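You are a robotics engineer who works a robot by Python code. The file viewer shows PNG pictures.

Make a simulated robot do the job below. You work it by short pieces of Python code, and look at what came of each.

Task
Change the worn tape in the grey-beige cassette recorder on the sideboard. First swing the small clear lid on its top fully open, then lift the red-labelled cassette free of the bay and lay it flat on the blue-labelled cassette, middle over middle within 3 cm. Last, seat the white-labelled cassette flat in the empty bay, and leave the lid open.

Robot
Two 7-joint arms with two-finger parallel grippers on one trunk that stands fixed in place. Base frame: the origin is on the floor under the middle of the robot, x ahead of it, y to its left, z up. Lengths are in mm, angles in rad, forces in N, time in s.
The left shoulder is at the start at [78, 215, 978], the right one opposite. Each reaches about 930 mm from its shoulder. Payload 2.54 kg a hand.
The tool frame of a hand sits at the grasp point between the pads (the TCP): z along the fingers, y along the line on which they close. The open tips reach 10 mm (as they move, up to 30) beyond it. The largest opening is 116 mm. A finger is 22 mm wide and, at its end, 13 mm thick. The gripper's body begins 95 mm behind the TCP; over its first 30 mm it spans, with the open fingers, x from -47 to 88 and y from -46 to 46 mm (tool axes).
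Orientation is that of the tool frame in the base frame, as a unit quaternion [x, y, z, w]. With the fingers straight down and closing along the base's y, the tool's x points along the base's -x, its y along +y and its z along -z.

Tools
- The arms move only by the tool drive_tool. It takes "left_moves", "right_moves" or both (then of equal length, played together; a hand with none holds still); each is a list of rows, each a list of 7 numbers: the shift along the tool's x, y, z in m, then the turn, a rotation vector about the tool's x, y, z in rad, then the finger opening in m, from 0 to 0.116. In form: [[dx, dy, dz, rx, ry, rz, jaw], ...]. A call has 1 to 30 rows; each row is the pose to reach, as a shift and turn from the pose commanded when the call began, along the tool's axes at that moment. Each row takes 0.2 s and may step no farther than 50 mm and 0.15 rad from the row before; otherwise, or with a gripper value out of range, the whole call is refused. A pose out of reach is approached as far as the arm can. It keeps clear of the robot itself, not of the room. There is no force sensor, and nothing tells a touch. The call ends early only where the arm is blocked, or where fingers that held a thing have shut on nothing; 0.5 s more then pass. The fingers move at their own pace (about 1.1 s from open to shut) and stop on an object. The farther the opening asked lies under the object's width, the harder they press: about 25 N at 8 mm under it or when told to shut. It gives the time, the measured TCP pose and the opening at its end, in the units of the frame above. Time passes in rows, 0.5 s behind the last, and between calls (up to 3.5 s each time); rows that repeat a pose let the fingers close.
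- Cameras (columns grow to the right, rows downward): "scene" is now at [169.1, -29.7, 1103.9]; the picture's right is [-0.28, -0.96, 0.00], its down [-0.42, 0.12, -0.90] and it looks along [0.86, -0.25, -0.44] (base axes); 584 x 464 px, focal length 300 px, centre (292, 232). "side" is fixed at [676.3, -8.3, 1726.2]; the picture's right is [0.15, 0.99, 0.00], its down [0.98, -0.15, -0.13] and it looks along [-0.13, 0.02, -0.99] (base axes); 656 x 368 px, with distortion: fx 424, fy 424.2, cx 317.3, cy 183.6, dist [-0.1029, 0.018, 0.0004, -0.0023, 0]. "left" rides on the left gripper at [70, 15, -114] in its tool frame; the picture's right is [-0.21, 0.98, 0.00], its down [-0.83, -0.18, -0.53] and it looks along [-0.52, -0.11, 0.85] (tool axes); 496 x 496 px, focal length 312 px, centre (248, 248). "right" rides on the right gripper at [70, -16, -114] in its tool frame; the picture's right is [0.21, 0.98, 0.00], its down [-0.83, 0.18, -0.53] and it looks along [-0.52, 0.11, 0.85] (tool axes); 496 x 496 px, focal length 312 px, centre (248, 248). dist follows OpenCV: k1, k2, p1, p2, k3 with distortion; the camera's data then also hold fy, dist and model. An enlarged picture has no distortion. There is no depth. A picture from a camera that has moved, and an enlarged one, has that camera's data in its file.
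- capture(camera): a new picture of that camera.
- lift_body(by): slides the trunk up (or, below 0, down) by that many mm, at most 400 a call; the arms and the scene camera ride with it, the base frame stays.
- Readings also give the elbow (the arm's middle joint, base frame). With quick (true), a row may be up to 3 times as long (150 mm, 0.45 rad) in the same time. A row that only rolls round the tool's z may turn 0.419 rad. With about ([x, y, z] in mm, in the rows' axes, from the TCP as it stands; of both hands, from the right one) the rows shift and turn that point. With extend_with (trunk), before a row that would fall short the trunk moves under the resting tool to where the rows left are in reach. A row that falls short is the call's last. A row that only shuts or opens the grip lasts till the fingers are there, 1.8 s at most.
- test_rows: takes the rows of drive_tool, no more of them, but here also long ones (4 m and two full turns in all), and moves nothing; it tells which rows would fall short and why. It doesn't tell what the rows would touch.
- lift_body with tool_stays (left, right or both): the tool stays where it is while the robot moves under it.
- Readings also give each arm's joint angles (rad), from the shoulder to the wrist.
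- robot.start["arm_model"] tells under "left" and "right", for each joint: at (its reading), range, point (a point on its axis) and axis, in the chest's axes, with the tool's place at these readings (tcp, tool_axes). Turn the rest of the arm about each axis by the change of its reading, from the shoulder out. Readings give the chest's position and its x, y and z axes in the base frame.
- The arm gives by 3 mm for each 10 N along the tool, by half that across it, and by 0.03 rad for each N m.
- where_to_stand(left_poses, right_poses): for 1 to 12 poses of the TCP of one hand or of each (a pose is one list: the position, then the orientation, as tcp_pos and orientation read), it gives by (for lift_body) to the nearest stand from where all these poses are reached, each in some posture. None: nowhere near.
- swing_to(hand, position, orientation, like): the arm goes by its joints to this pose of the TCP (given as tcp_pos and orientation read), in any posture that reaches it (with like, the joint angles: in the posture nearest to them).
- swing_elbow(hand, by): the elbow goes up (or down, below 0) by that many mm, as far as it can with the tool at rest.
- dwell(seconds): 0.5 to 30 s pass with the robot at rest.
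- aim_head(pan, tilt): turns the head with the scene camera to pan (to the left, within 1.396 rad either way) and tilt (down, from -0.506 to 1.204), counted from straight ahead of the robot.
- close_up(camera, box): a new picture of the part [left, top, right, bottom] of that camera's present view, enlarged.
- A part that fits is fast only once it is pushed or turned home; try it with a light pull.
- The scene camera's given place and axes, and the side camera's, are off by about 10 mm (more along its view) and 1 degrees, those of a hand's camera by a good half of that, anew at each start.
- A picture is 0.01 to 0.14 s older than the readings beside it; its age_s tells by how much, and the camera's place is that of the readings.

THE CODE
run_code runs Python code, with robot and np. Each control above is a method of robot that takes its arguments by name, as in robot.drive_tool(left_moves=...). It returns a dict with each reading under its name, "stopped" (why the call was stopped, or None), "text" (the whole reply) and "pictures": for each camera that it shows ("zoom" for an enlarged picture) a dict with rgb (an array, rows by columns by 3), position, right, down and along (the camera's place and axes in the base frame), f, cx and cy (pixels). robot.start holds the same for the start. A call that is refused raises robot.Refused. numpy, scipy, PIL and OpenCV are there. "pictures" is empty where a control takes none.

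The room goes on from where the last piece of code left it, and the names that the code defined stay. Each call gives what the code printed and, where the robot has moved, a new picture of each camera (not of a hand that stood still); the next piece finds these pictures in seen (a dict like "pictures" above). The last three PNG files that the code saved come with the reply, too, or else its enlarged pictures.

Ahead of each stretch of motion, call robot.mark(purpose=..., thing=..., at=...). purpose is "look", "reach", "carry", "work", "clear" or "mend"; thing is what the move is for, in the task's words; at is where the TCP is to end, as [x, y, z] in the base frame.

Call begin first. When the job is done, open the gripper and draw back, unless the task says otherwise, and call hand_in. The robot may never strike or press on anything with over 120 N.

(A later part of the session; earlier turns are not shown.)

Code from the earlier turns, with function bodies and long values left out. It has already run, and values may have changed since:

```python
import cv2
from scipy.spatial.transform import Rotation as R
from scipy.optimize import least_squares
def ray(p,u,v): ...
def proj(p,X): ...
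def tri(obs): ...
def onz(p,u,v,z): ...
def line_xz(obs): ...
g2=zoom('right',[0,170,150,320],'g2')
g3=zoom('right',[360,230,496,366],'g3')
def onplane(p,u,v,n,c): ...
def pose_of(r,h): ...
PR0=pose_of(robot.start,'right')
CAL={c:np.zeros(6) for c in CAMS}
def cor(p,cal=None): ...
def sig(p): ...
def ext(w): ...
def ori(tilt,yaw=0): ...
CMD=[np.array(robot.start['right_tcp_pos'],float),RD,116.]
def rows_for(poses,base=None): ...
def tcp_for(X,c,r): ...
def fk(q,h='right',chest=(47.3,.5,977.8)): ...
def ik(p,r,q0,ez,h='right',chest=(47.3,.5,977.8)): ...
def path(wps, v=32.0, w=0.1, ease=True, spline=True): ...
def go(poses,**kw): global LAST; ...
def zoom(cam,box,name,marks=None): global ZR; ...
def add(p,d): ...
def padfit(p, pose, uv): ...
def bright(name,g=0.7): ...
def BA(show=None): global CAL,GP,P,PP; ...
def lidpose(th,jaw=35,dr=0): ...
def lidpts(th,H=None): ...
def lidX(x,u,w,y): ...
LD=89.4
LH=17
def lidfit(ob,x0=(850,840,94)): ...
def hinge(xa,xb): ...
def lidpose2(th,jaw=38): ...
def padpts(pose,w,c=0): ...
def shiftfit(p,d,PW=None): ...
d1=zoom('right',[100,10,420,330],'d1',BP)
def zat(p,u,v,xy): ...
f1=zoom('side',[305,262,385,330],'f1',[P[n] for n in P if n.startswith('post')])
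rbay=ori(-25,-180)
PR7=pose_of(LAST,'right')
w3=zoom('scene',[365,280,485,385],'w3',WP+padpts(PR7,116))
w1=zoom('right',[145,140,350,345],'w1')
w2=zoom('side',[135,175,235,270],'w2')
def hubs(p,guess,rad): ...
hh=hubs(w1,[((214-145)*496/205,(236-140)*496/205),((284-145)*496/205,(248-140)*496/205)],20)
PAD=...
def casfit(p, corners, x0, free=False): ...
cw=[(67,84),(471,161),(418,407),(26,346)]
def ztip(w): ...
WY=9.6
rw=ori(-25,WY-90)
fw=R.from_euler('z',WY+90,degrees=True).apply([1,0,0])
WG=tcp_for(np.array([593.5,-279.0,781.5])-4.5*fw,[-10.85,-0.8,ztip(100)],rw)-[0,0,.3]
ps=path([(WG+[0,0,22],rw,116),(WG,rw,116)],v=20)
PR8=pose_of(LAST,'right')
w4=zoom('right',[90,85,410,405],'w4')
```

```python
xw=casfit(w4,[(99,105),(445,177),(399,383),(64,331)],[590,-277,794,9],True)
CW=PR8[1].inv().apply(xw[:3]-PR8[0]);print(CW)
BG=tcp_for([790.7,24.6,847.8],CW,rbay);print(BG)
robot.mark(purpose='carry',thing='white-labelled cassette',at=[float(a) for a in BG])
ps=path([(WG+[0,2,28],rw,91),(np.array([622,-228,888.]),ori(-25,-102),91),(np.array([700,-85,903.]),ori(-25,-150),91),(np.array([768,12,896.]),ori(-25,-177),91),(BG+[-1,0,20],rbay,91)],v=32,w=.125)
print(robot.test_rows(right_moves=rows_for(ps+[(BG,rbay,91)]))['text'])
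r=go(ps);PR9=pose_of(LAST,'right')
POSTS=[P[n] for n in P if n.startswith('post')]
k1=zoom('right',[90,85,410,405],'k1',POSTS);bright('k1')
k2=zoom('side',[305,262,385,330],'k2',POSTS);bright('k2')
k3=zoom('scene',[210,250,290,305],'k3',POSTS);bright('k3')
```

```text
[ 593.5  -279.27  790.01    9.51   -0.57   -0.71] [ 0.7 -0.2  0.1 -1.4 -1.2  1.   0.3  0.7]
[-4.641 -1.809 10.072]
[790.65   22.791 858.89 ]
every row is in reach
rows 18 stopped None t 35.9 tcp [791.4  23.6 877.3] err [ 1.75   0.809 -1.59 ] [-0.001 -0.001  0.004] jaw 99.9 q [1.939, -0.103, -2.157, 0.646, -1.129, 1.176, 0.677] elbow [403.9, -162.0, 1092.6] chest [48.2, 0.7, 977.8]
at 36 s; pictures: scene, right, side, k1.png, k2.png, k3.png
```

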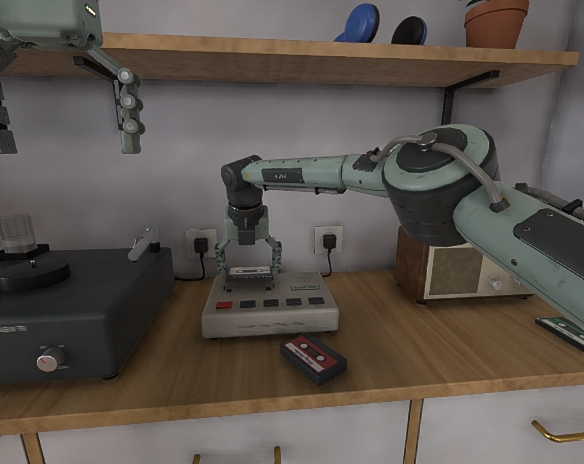

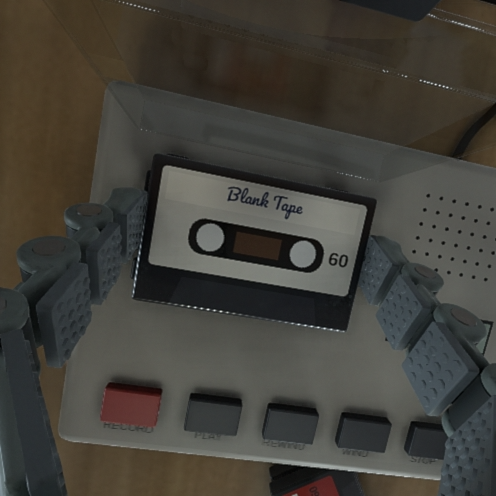

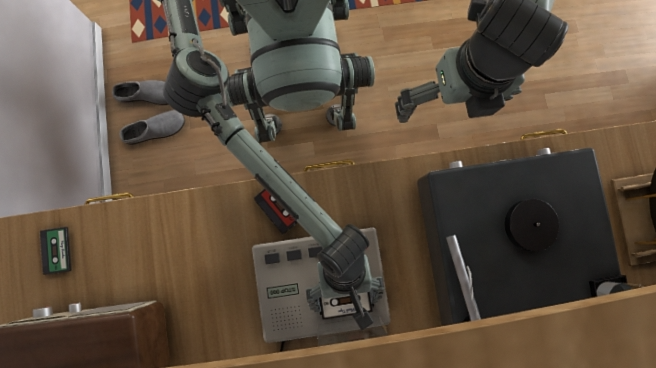

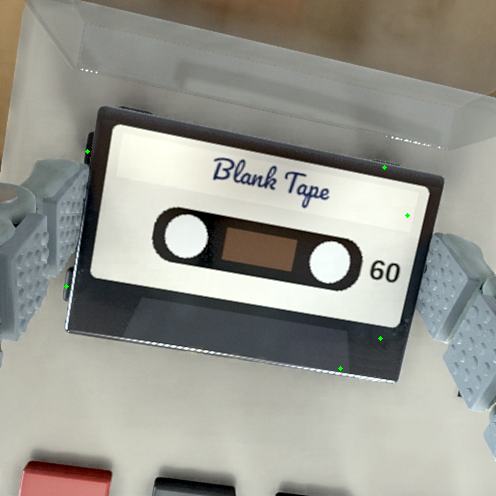

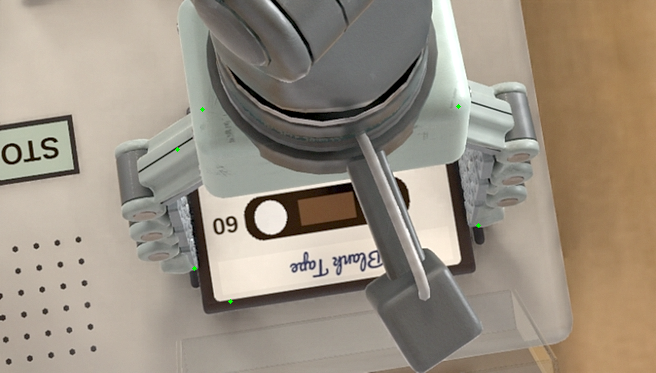

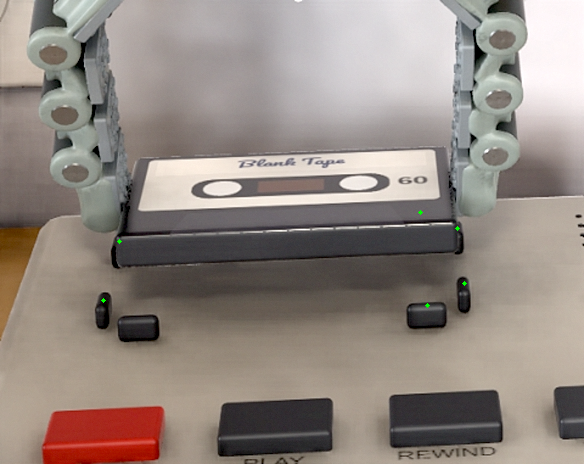

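```python
pp=np.array([onz(cor(f1),u,v,843) for u,v in [(202,110),(422,77),(177,151),(459,109),(194,271),(478,228),(230,303),(453,269)]]);print(pp,pp.mean(0))
print('post yaw',np.degrees(np.arctan2(-(pp[1::2,0]-pp[::2,0]).mean(),(pp[1::2,1]-pp[::2,1]).mean())))
xh=casfit(k1,[(99,105),(445,177),(399,383),(64,331)],[790,25,868,-90],True)
xs=casfit(k3,[(134,160),(447,148),(458,224),(117,239)],[790,25,868,-90])
hs=hubs(k2,[(271,217)],10);hc=hubs(k3,[(222,188),(361,182)],10);hk=hubs(k1,[(186,236),(329,261)],10)
print('hub side+scene',tri([(cor(k2),*hs[0]),(cor(k3),*hc[1])]))
print('hub hand+scene',tri([(cor(k1),*hk[1]),(cor(k3),*hc[1])]),tri([(cor(k1),*hk[0]),(cor(k3),*hc[0])]))
print('hub in cassette (hand)',onz(cor(k1),*hk[1],xh[2]+.3)-xh[:3],onz(cor(k1),*hk[0],xh[2]+.3)-xh[:3])
print('corners',tri([(cor(k2),203,314),(cor(k3),447,148)]),tri([(cor(k2),476,272),(cor(k3),134,160)]))
print('front posts',tri([(cor(f1),202,110),(cor(k3),426,305)]),tri([(cor(f1),422,77),(cor(k3),138,318)]),tri([(cor(f1),177,151),(cor(k3),463,283)]),tri([(cor(f1),459,109),(cor(k3),103,299)]))
```

```text
[[755.598 -17.242 843.   ]
 [755.779  66.715 843.   ]
 [769.119 -28.788 843.   ]
 [769.486  78.577 843.   ]
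 [813.266 -28.96  843.   ]
 [813.468  78.433 843.   ]
 [826.653 -17.41  843.   ]
 [826.748  66.747 843.   ]] [791.265  24.759 843.   ]
post yaw -0.12650268970950204
[792.1   22.31 866.7  -89.88  -0.38  -0.83] [ 0.7 -0.2  0.1 -1.4 -1.2  1.   0.3  0.7]
[795.35  23.22 866.78 -89.23] [ 0.7  0.6 -0.3 -0.4  0.2 -0.4 -0.6  0.2]
[255 200  32  35 860] [270.792 217.428]
[203 181  39  15 472] [222.159 188.449]
[339 175  39  15 466] [358.708 182.777]
[ 165  215   43   43 1449] [186.255 236.398]
[ 310  241   40   42 1303] [329.956 262.34 ]
hub side+scene (array([794.85 ,   2.093, 867.505]), array([0.097, 0.097]))
hub hand+scene (array([793.277,   1.863, 868.233]), array([0.328, 0.328])) (array([793.214,  43.503, 868.006]), array([0.38, 0.38]))
hub in cassette (hand) [  1.097 -21.162   0.3  ] [ 1.05  20.819  0.3  ]
corners (array([824.987, -26.906, 866.495]), array([0.585, 0.585])) (array([824.962,  73.205, 866.304]), array([0.451, 0.451]))
front posts (array([755.546, -17.105, 843.6  ]), array([0.133, 0.133])) (array([755.73 ,  66.845, 843.411]), array([0.167, 0.167])) (array([769.007, -28.665, 844.083]), array([0.1, 0.1])) (array([769.404,  78.521, 843.748]), array([0.021, 0.021]))
at 36 s; pictures: none, as the robot has not moved
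```

```python
p0=CMD[0].copy()
r=go([(p0+[-1.2,1.1,-3.5],rbay,91),(p0+[-2,1.8,-7],rbay,91),(p0+[-2,1.8,-10],rbay,91)]);PR10=pose_of(LAST,'right')
k1=zoom('right',[90,85,410,405],'k1');bright('k1')
k2=zoom('side',[305,262,385,330],'k2');bright('k2')
k3=zoom('scene',[210,250,290,305],'k3');bright('k3')
X=np.array([792.8,3.9,857.5])
hs=hubs(k2,[proj(cor(k2),X)],10);hc=hubs(k3,[proj(cor(k3),X)],10)
print('centre',tri([(cor(k2),*hs[0]),(cor(k3),*hc[0])])[0]-[1.5,-21,0])
```

```text
rows 3 stopped None t 36.8 tcp [787.7  25.2 868. ] err [ 0.05   0.609 -0.89 ] [-0.001 -0.001  0.004] jaw 99.9 q [1.937, -0.094, -2.162, 0.682, -1.138, 1.155, 0.702] elbow [406.2, -164.4, 1091.5] chest [48.3, 0.7, 977.8]
[258 189  32  34 839] [274.187 206.146]
[333 207  38  16 485] [352.193 214.91 ]
centre [790.897  25.143 857.839]
at 37 s; pictures: scene, right, side, k1.png, k2.png, k3.png
```

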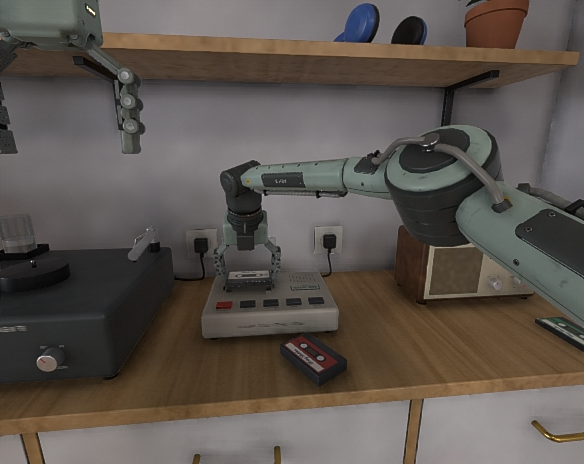

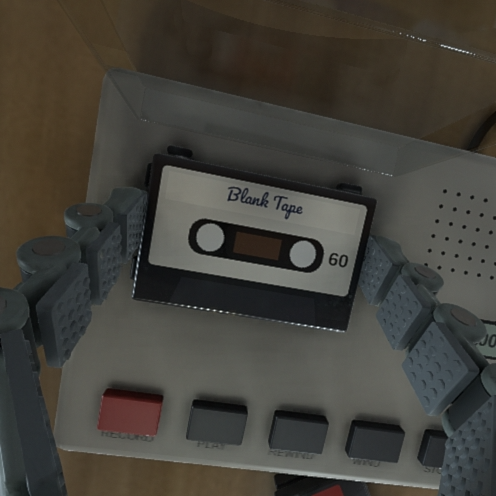

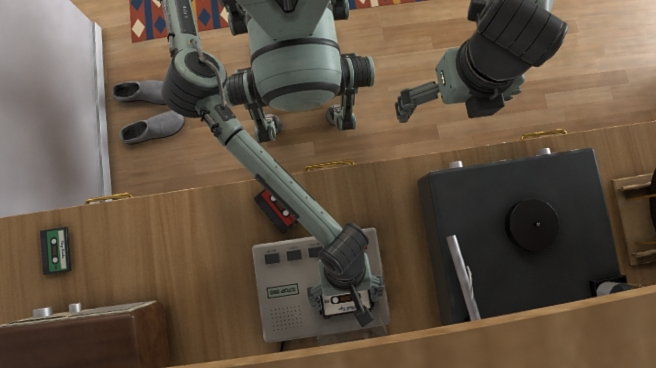

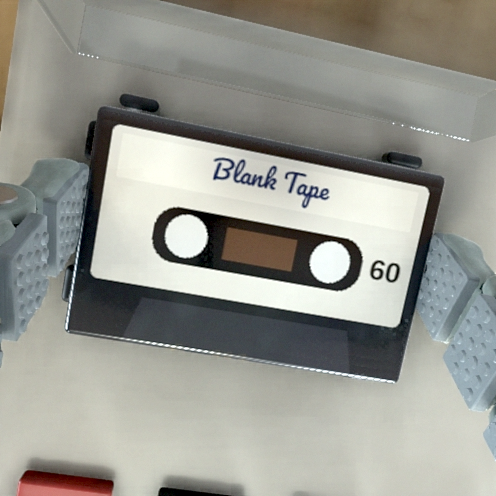

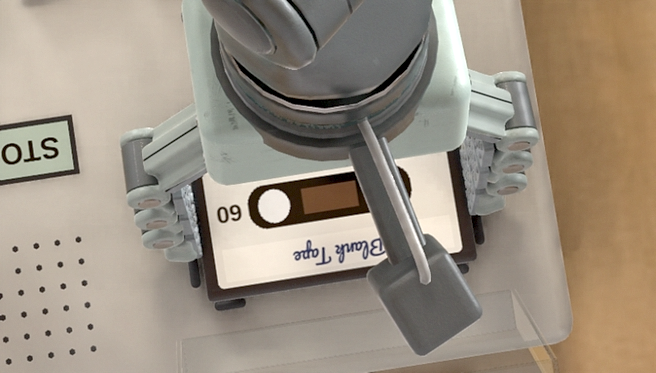

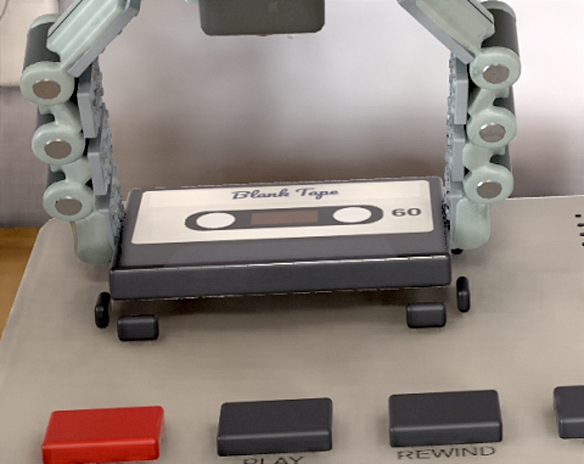

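```python
p0=CMD[0].copy()+[0.1,-0.2,0]
r=go([(p0+[0,0,-d],rbay,91) for d in (3.5,7,10,11.5)]);PR11=pose_of(LAST,'right')
k1=zoom('right',[90,85,410,405],'k1');bright('k1')
k2=zoom('side',[305,262,385,330],'k2');bright('k2')
k3=zoom('scene',[210,250,290,305],'k3');bright('k3')
X=np.array([792.8,3.9,848])
hs=hubs(k2,[proj(cor(k2),X)],10);hc=hubs(k3,[proj(cor(k3),X)],10)
print('centre',tri([(cor(k2),*hs[0]),(cor(k3),*hc[0])])[0]-[1.5,-21,0])
```

```text
rows 4 stopped None t 38.0 tcp [788.3  25.4 857.6] err [0.55  1.009 0.21 ] [-0.001 -0.003  0.004] jaw 99.9 q [1.929, -0.089, -2.169, 0.702, -1.147, 1.134, 0.717] elbow [407.6, -172.6, 1087.5] chest [48.2, 0.7, 977.9]
[257 185  31  34 813] [272.338 201.82 ]
[335 240  39  16 495] [354.621 247.793]
centre [790.719  24.848 846.968]
at 38 s; pictures: scene, right, side, k1.png, k2.png, k3.png
```

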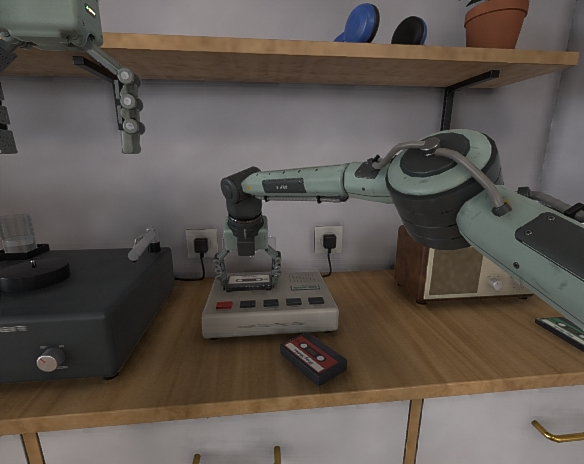

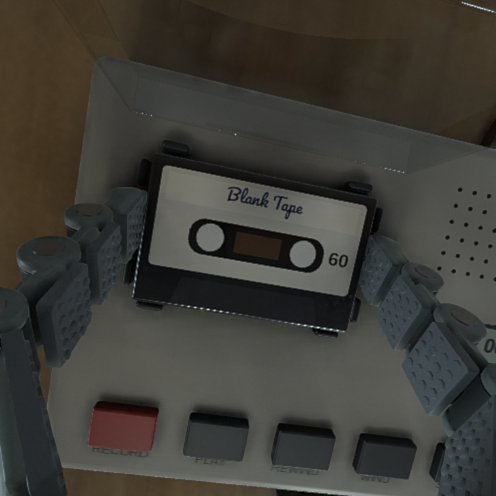

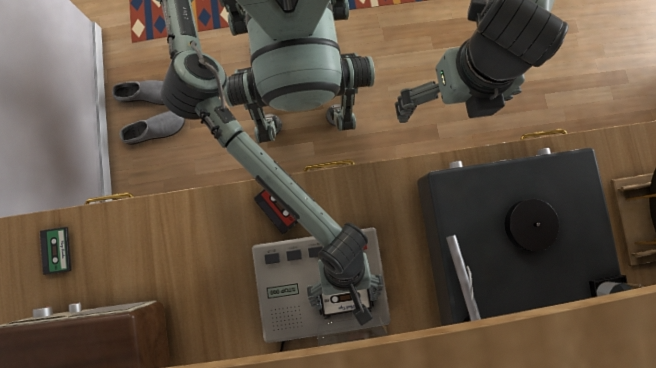

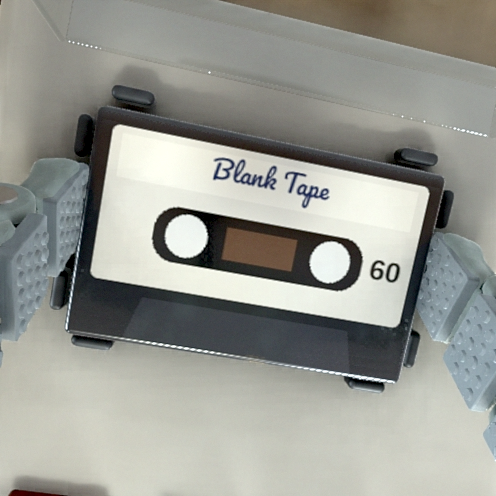

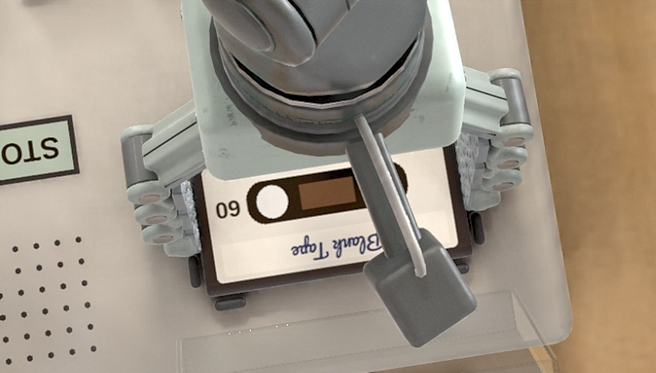

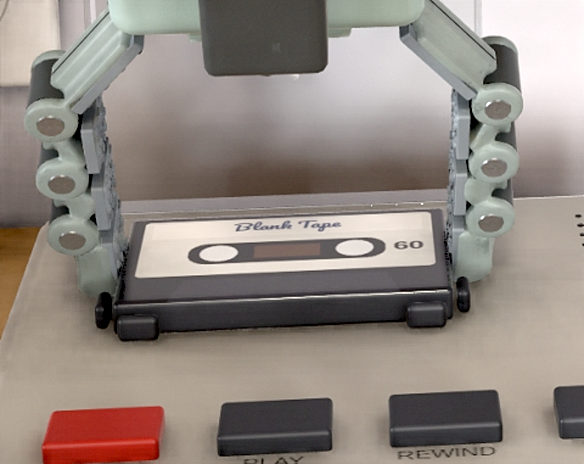

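```python
p0=CMD[0].copy();END=np.array([640,-90,1000.])
robot.mark(purpose='clear',thing='white-labelled cassette',at=[float(a) for a in END])
CMD[2]=116
ps=[(p0,rbay,116)]+path([(p0+[-6,0,28],rbay,116),(p0+[-50,-22,80],rbay,116),(END,ori(-25,-165),116)],v=32)
print(robot.test_rows(right_moves=rows_for(ps))['text'])
r=go(ps)
m1=zoom('side',[240,170,400,355],'m1');bright('m1')
m2=zoom('scene',[195,222,360,392],'m2');bright('m2')
m3=zoom('side',[305,262,395,350],'m3');bright('m3')
for nm,Xs in dict(white=[[792.3,3.8,847.5],[792.3,45.8,847.5]],red=[[570.3,-95.5,804],[606,-73.3,804]]).items():
    H=[tri([(cor(m1),*hubs(m1,[proj(cor(m1),X)],5)[0]),(cor(m2),*hubs(m2,[proj(cor(m2),X)],5)[0])])[0] for X in Xs]
    print(nm,H,np.mean(H,0))
print('blue hubs',P['bl_hub_f'],P['bl_hub_b'])
```

```text
every row is in reach
rows 11 stopped None t 41.1 tcp [ 639.6  -89.6 1000.1] err [-0.4  0.4  0.1] [ 0.006 -0.002 -0.002] jaw 116.0 q [2.382, 0.475, -2.08, 1.506, -1.117, 1.199, 0.63] elbow [306.2, -360.3, 1202.3] chest [48.2, 0.8, 977.5]
[351 251  12  12 119] [357.13  257.038]
[     0      0    584    464 143541] [342.775 167.694]
[392 244  12  13 116] [398.233 250.759]
[     0      0    584    464 149314] [344.132 169.745]
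white [array([786.929, -38.409, 839.933]), array([781.055, -17.614, 846.674])] [783.992 -28.012 843.304]
[     0      0    656    373 209485] [315.611 186.224]
[399 365  20  13 208] [409.25 371.37]
[254  79  11  12  99] [259.682  85.136]
[354 331  20  13 213] [363.955 337.383]
red [array([713.445, -77.463, 697.131]), array([602.568, -72.636, 802.194])] [658.007 -75.049 749.662]
blue hubs [571.199 -97.624 792.019] [606.83  -75.539 792.296]
at 41 s; pictures: scene, right, side, m1.png, m2.png, m3.png
```

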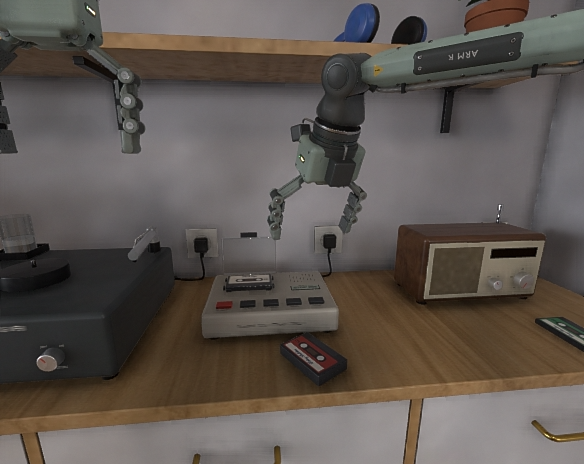

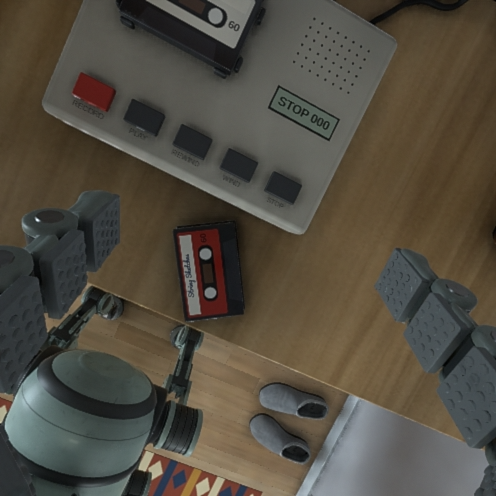

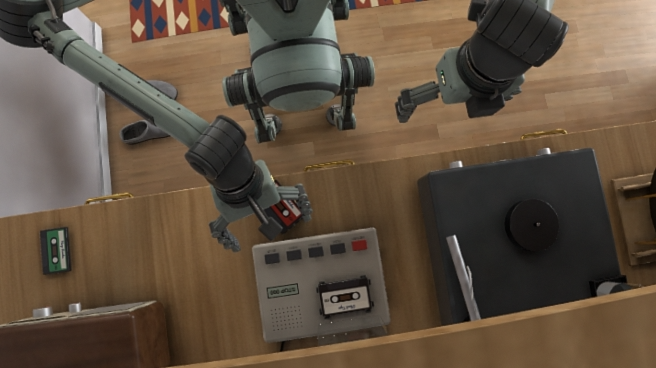

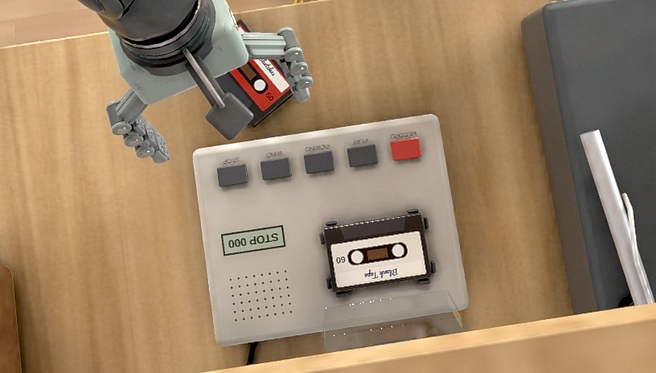

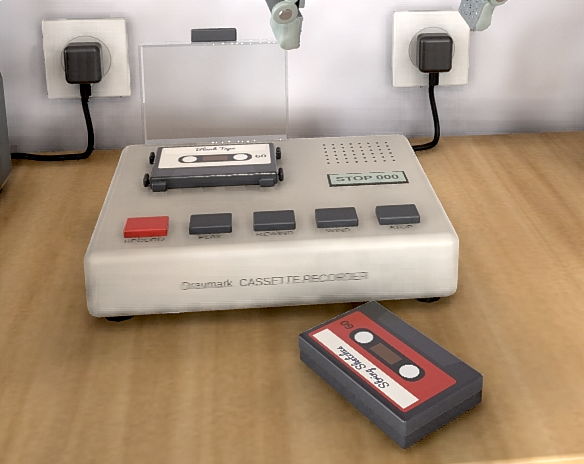

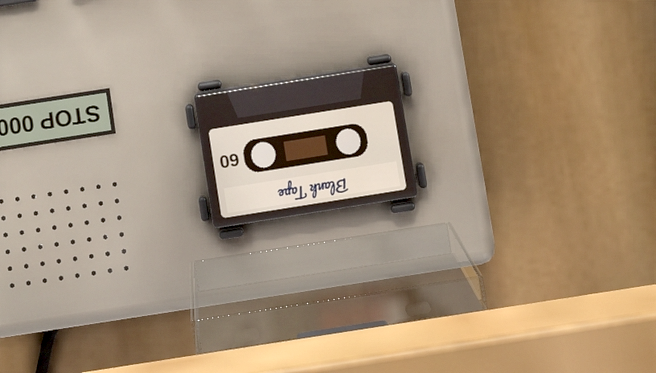

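```python
H=[tri([(cor(m3),264,154),(cor(m2),242,156)])[0],tri([(cor(m3),348,141),(cor(m2),188,159)])[0]]
print('white hubs',H,'centre',np.mean(H,0)-[1.1,0,0],'bay',pp.mean(0))
xr=casfit(m2,[(406,421),(298,335),(372,301),(484,376)],[588,-85,803,32])
bc=np.mean([P[k] for k in ['bl_fr','bl_fl','bl_bl','bl_br']],0);print('red - blue',xr[:2]-bc[:2])
YL,YR=88.5,-39
lidfit([(m3,(0,LH,YR),192,263),(m3,(0,LH,YL),449,223),(m3,(LD,LH,YR),191,321),(m3,(LD,LH,YL),482,277),(m3,(LD,0,YL),487,311),(m2,(LD,0,YL),139,43),(m2,(LD,0,YR),286,39),(m2,(0,LH,YR),289,140),(m2,(0,LH,YL),142,146)])
```

```text
white hubs [array([791.584,   3.28 , 848.111]), array([791.575,  46.103, 847.375])] centre [790.479  24.691 847.743] bay [791.265  24.759 843.   ]
[591.02 -85.72 798.48  32.53] [-0.2  1.2  0.2  0.6  0.7 -0.7 -0.6 -1.3]
red - blue [ 2.29  -0.647]
[854.957 839.81   94.593] [-0.9 -0.1  0.6 -0.   0.7 -0.7  0.1 -1.2  0.8  2.2  1.6 -0.3  0.2 -0.2
 -0.   0.5  1.1  0.3]
at 41 s; pictures: none, as the robot has not moved
```

Request:
hand_in()

```text
Handed in.
```

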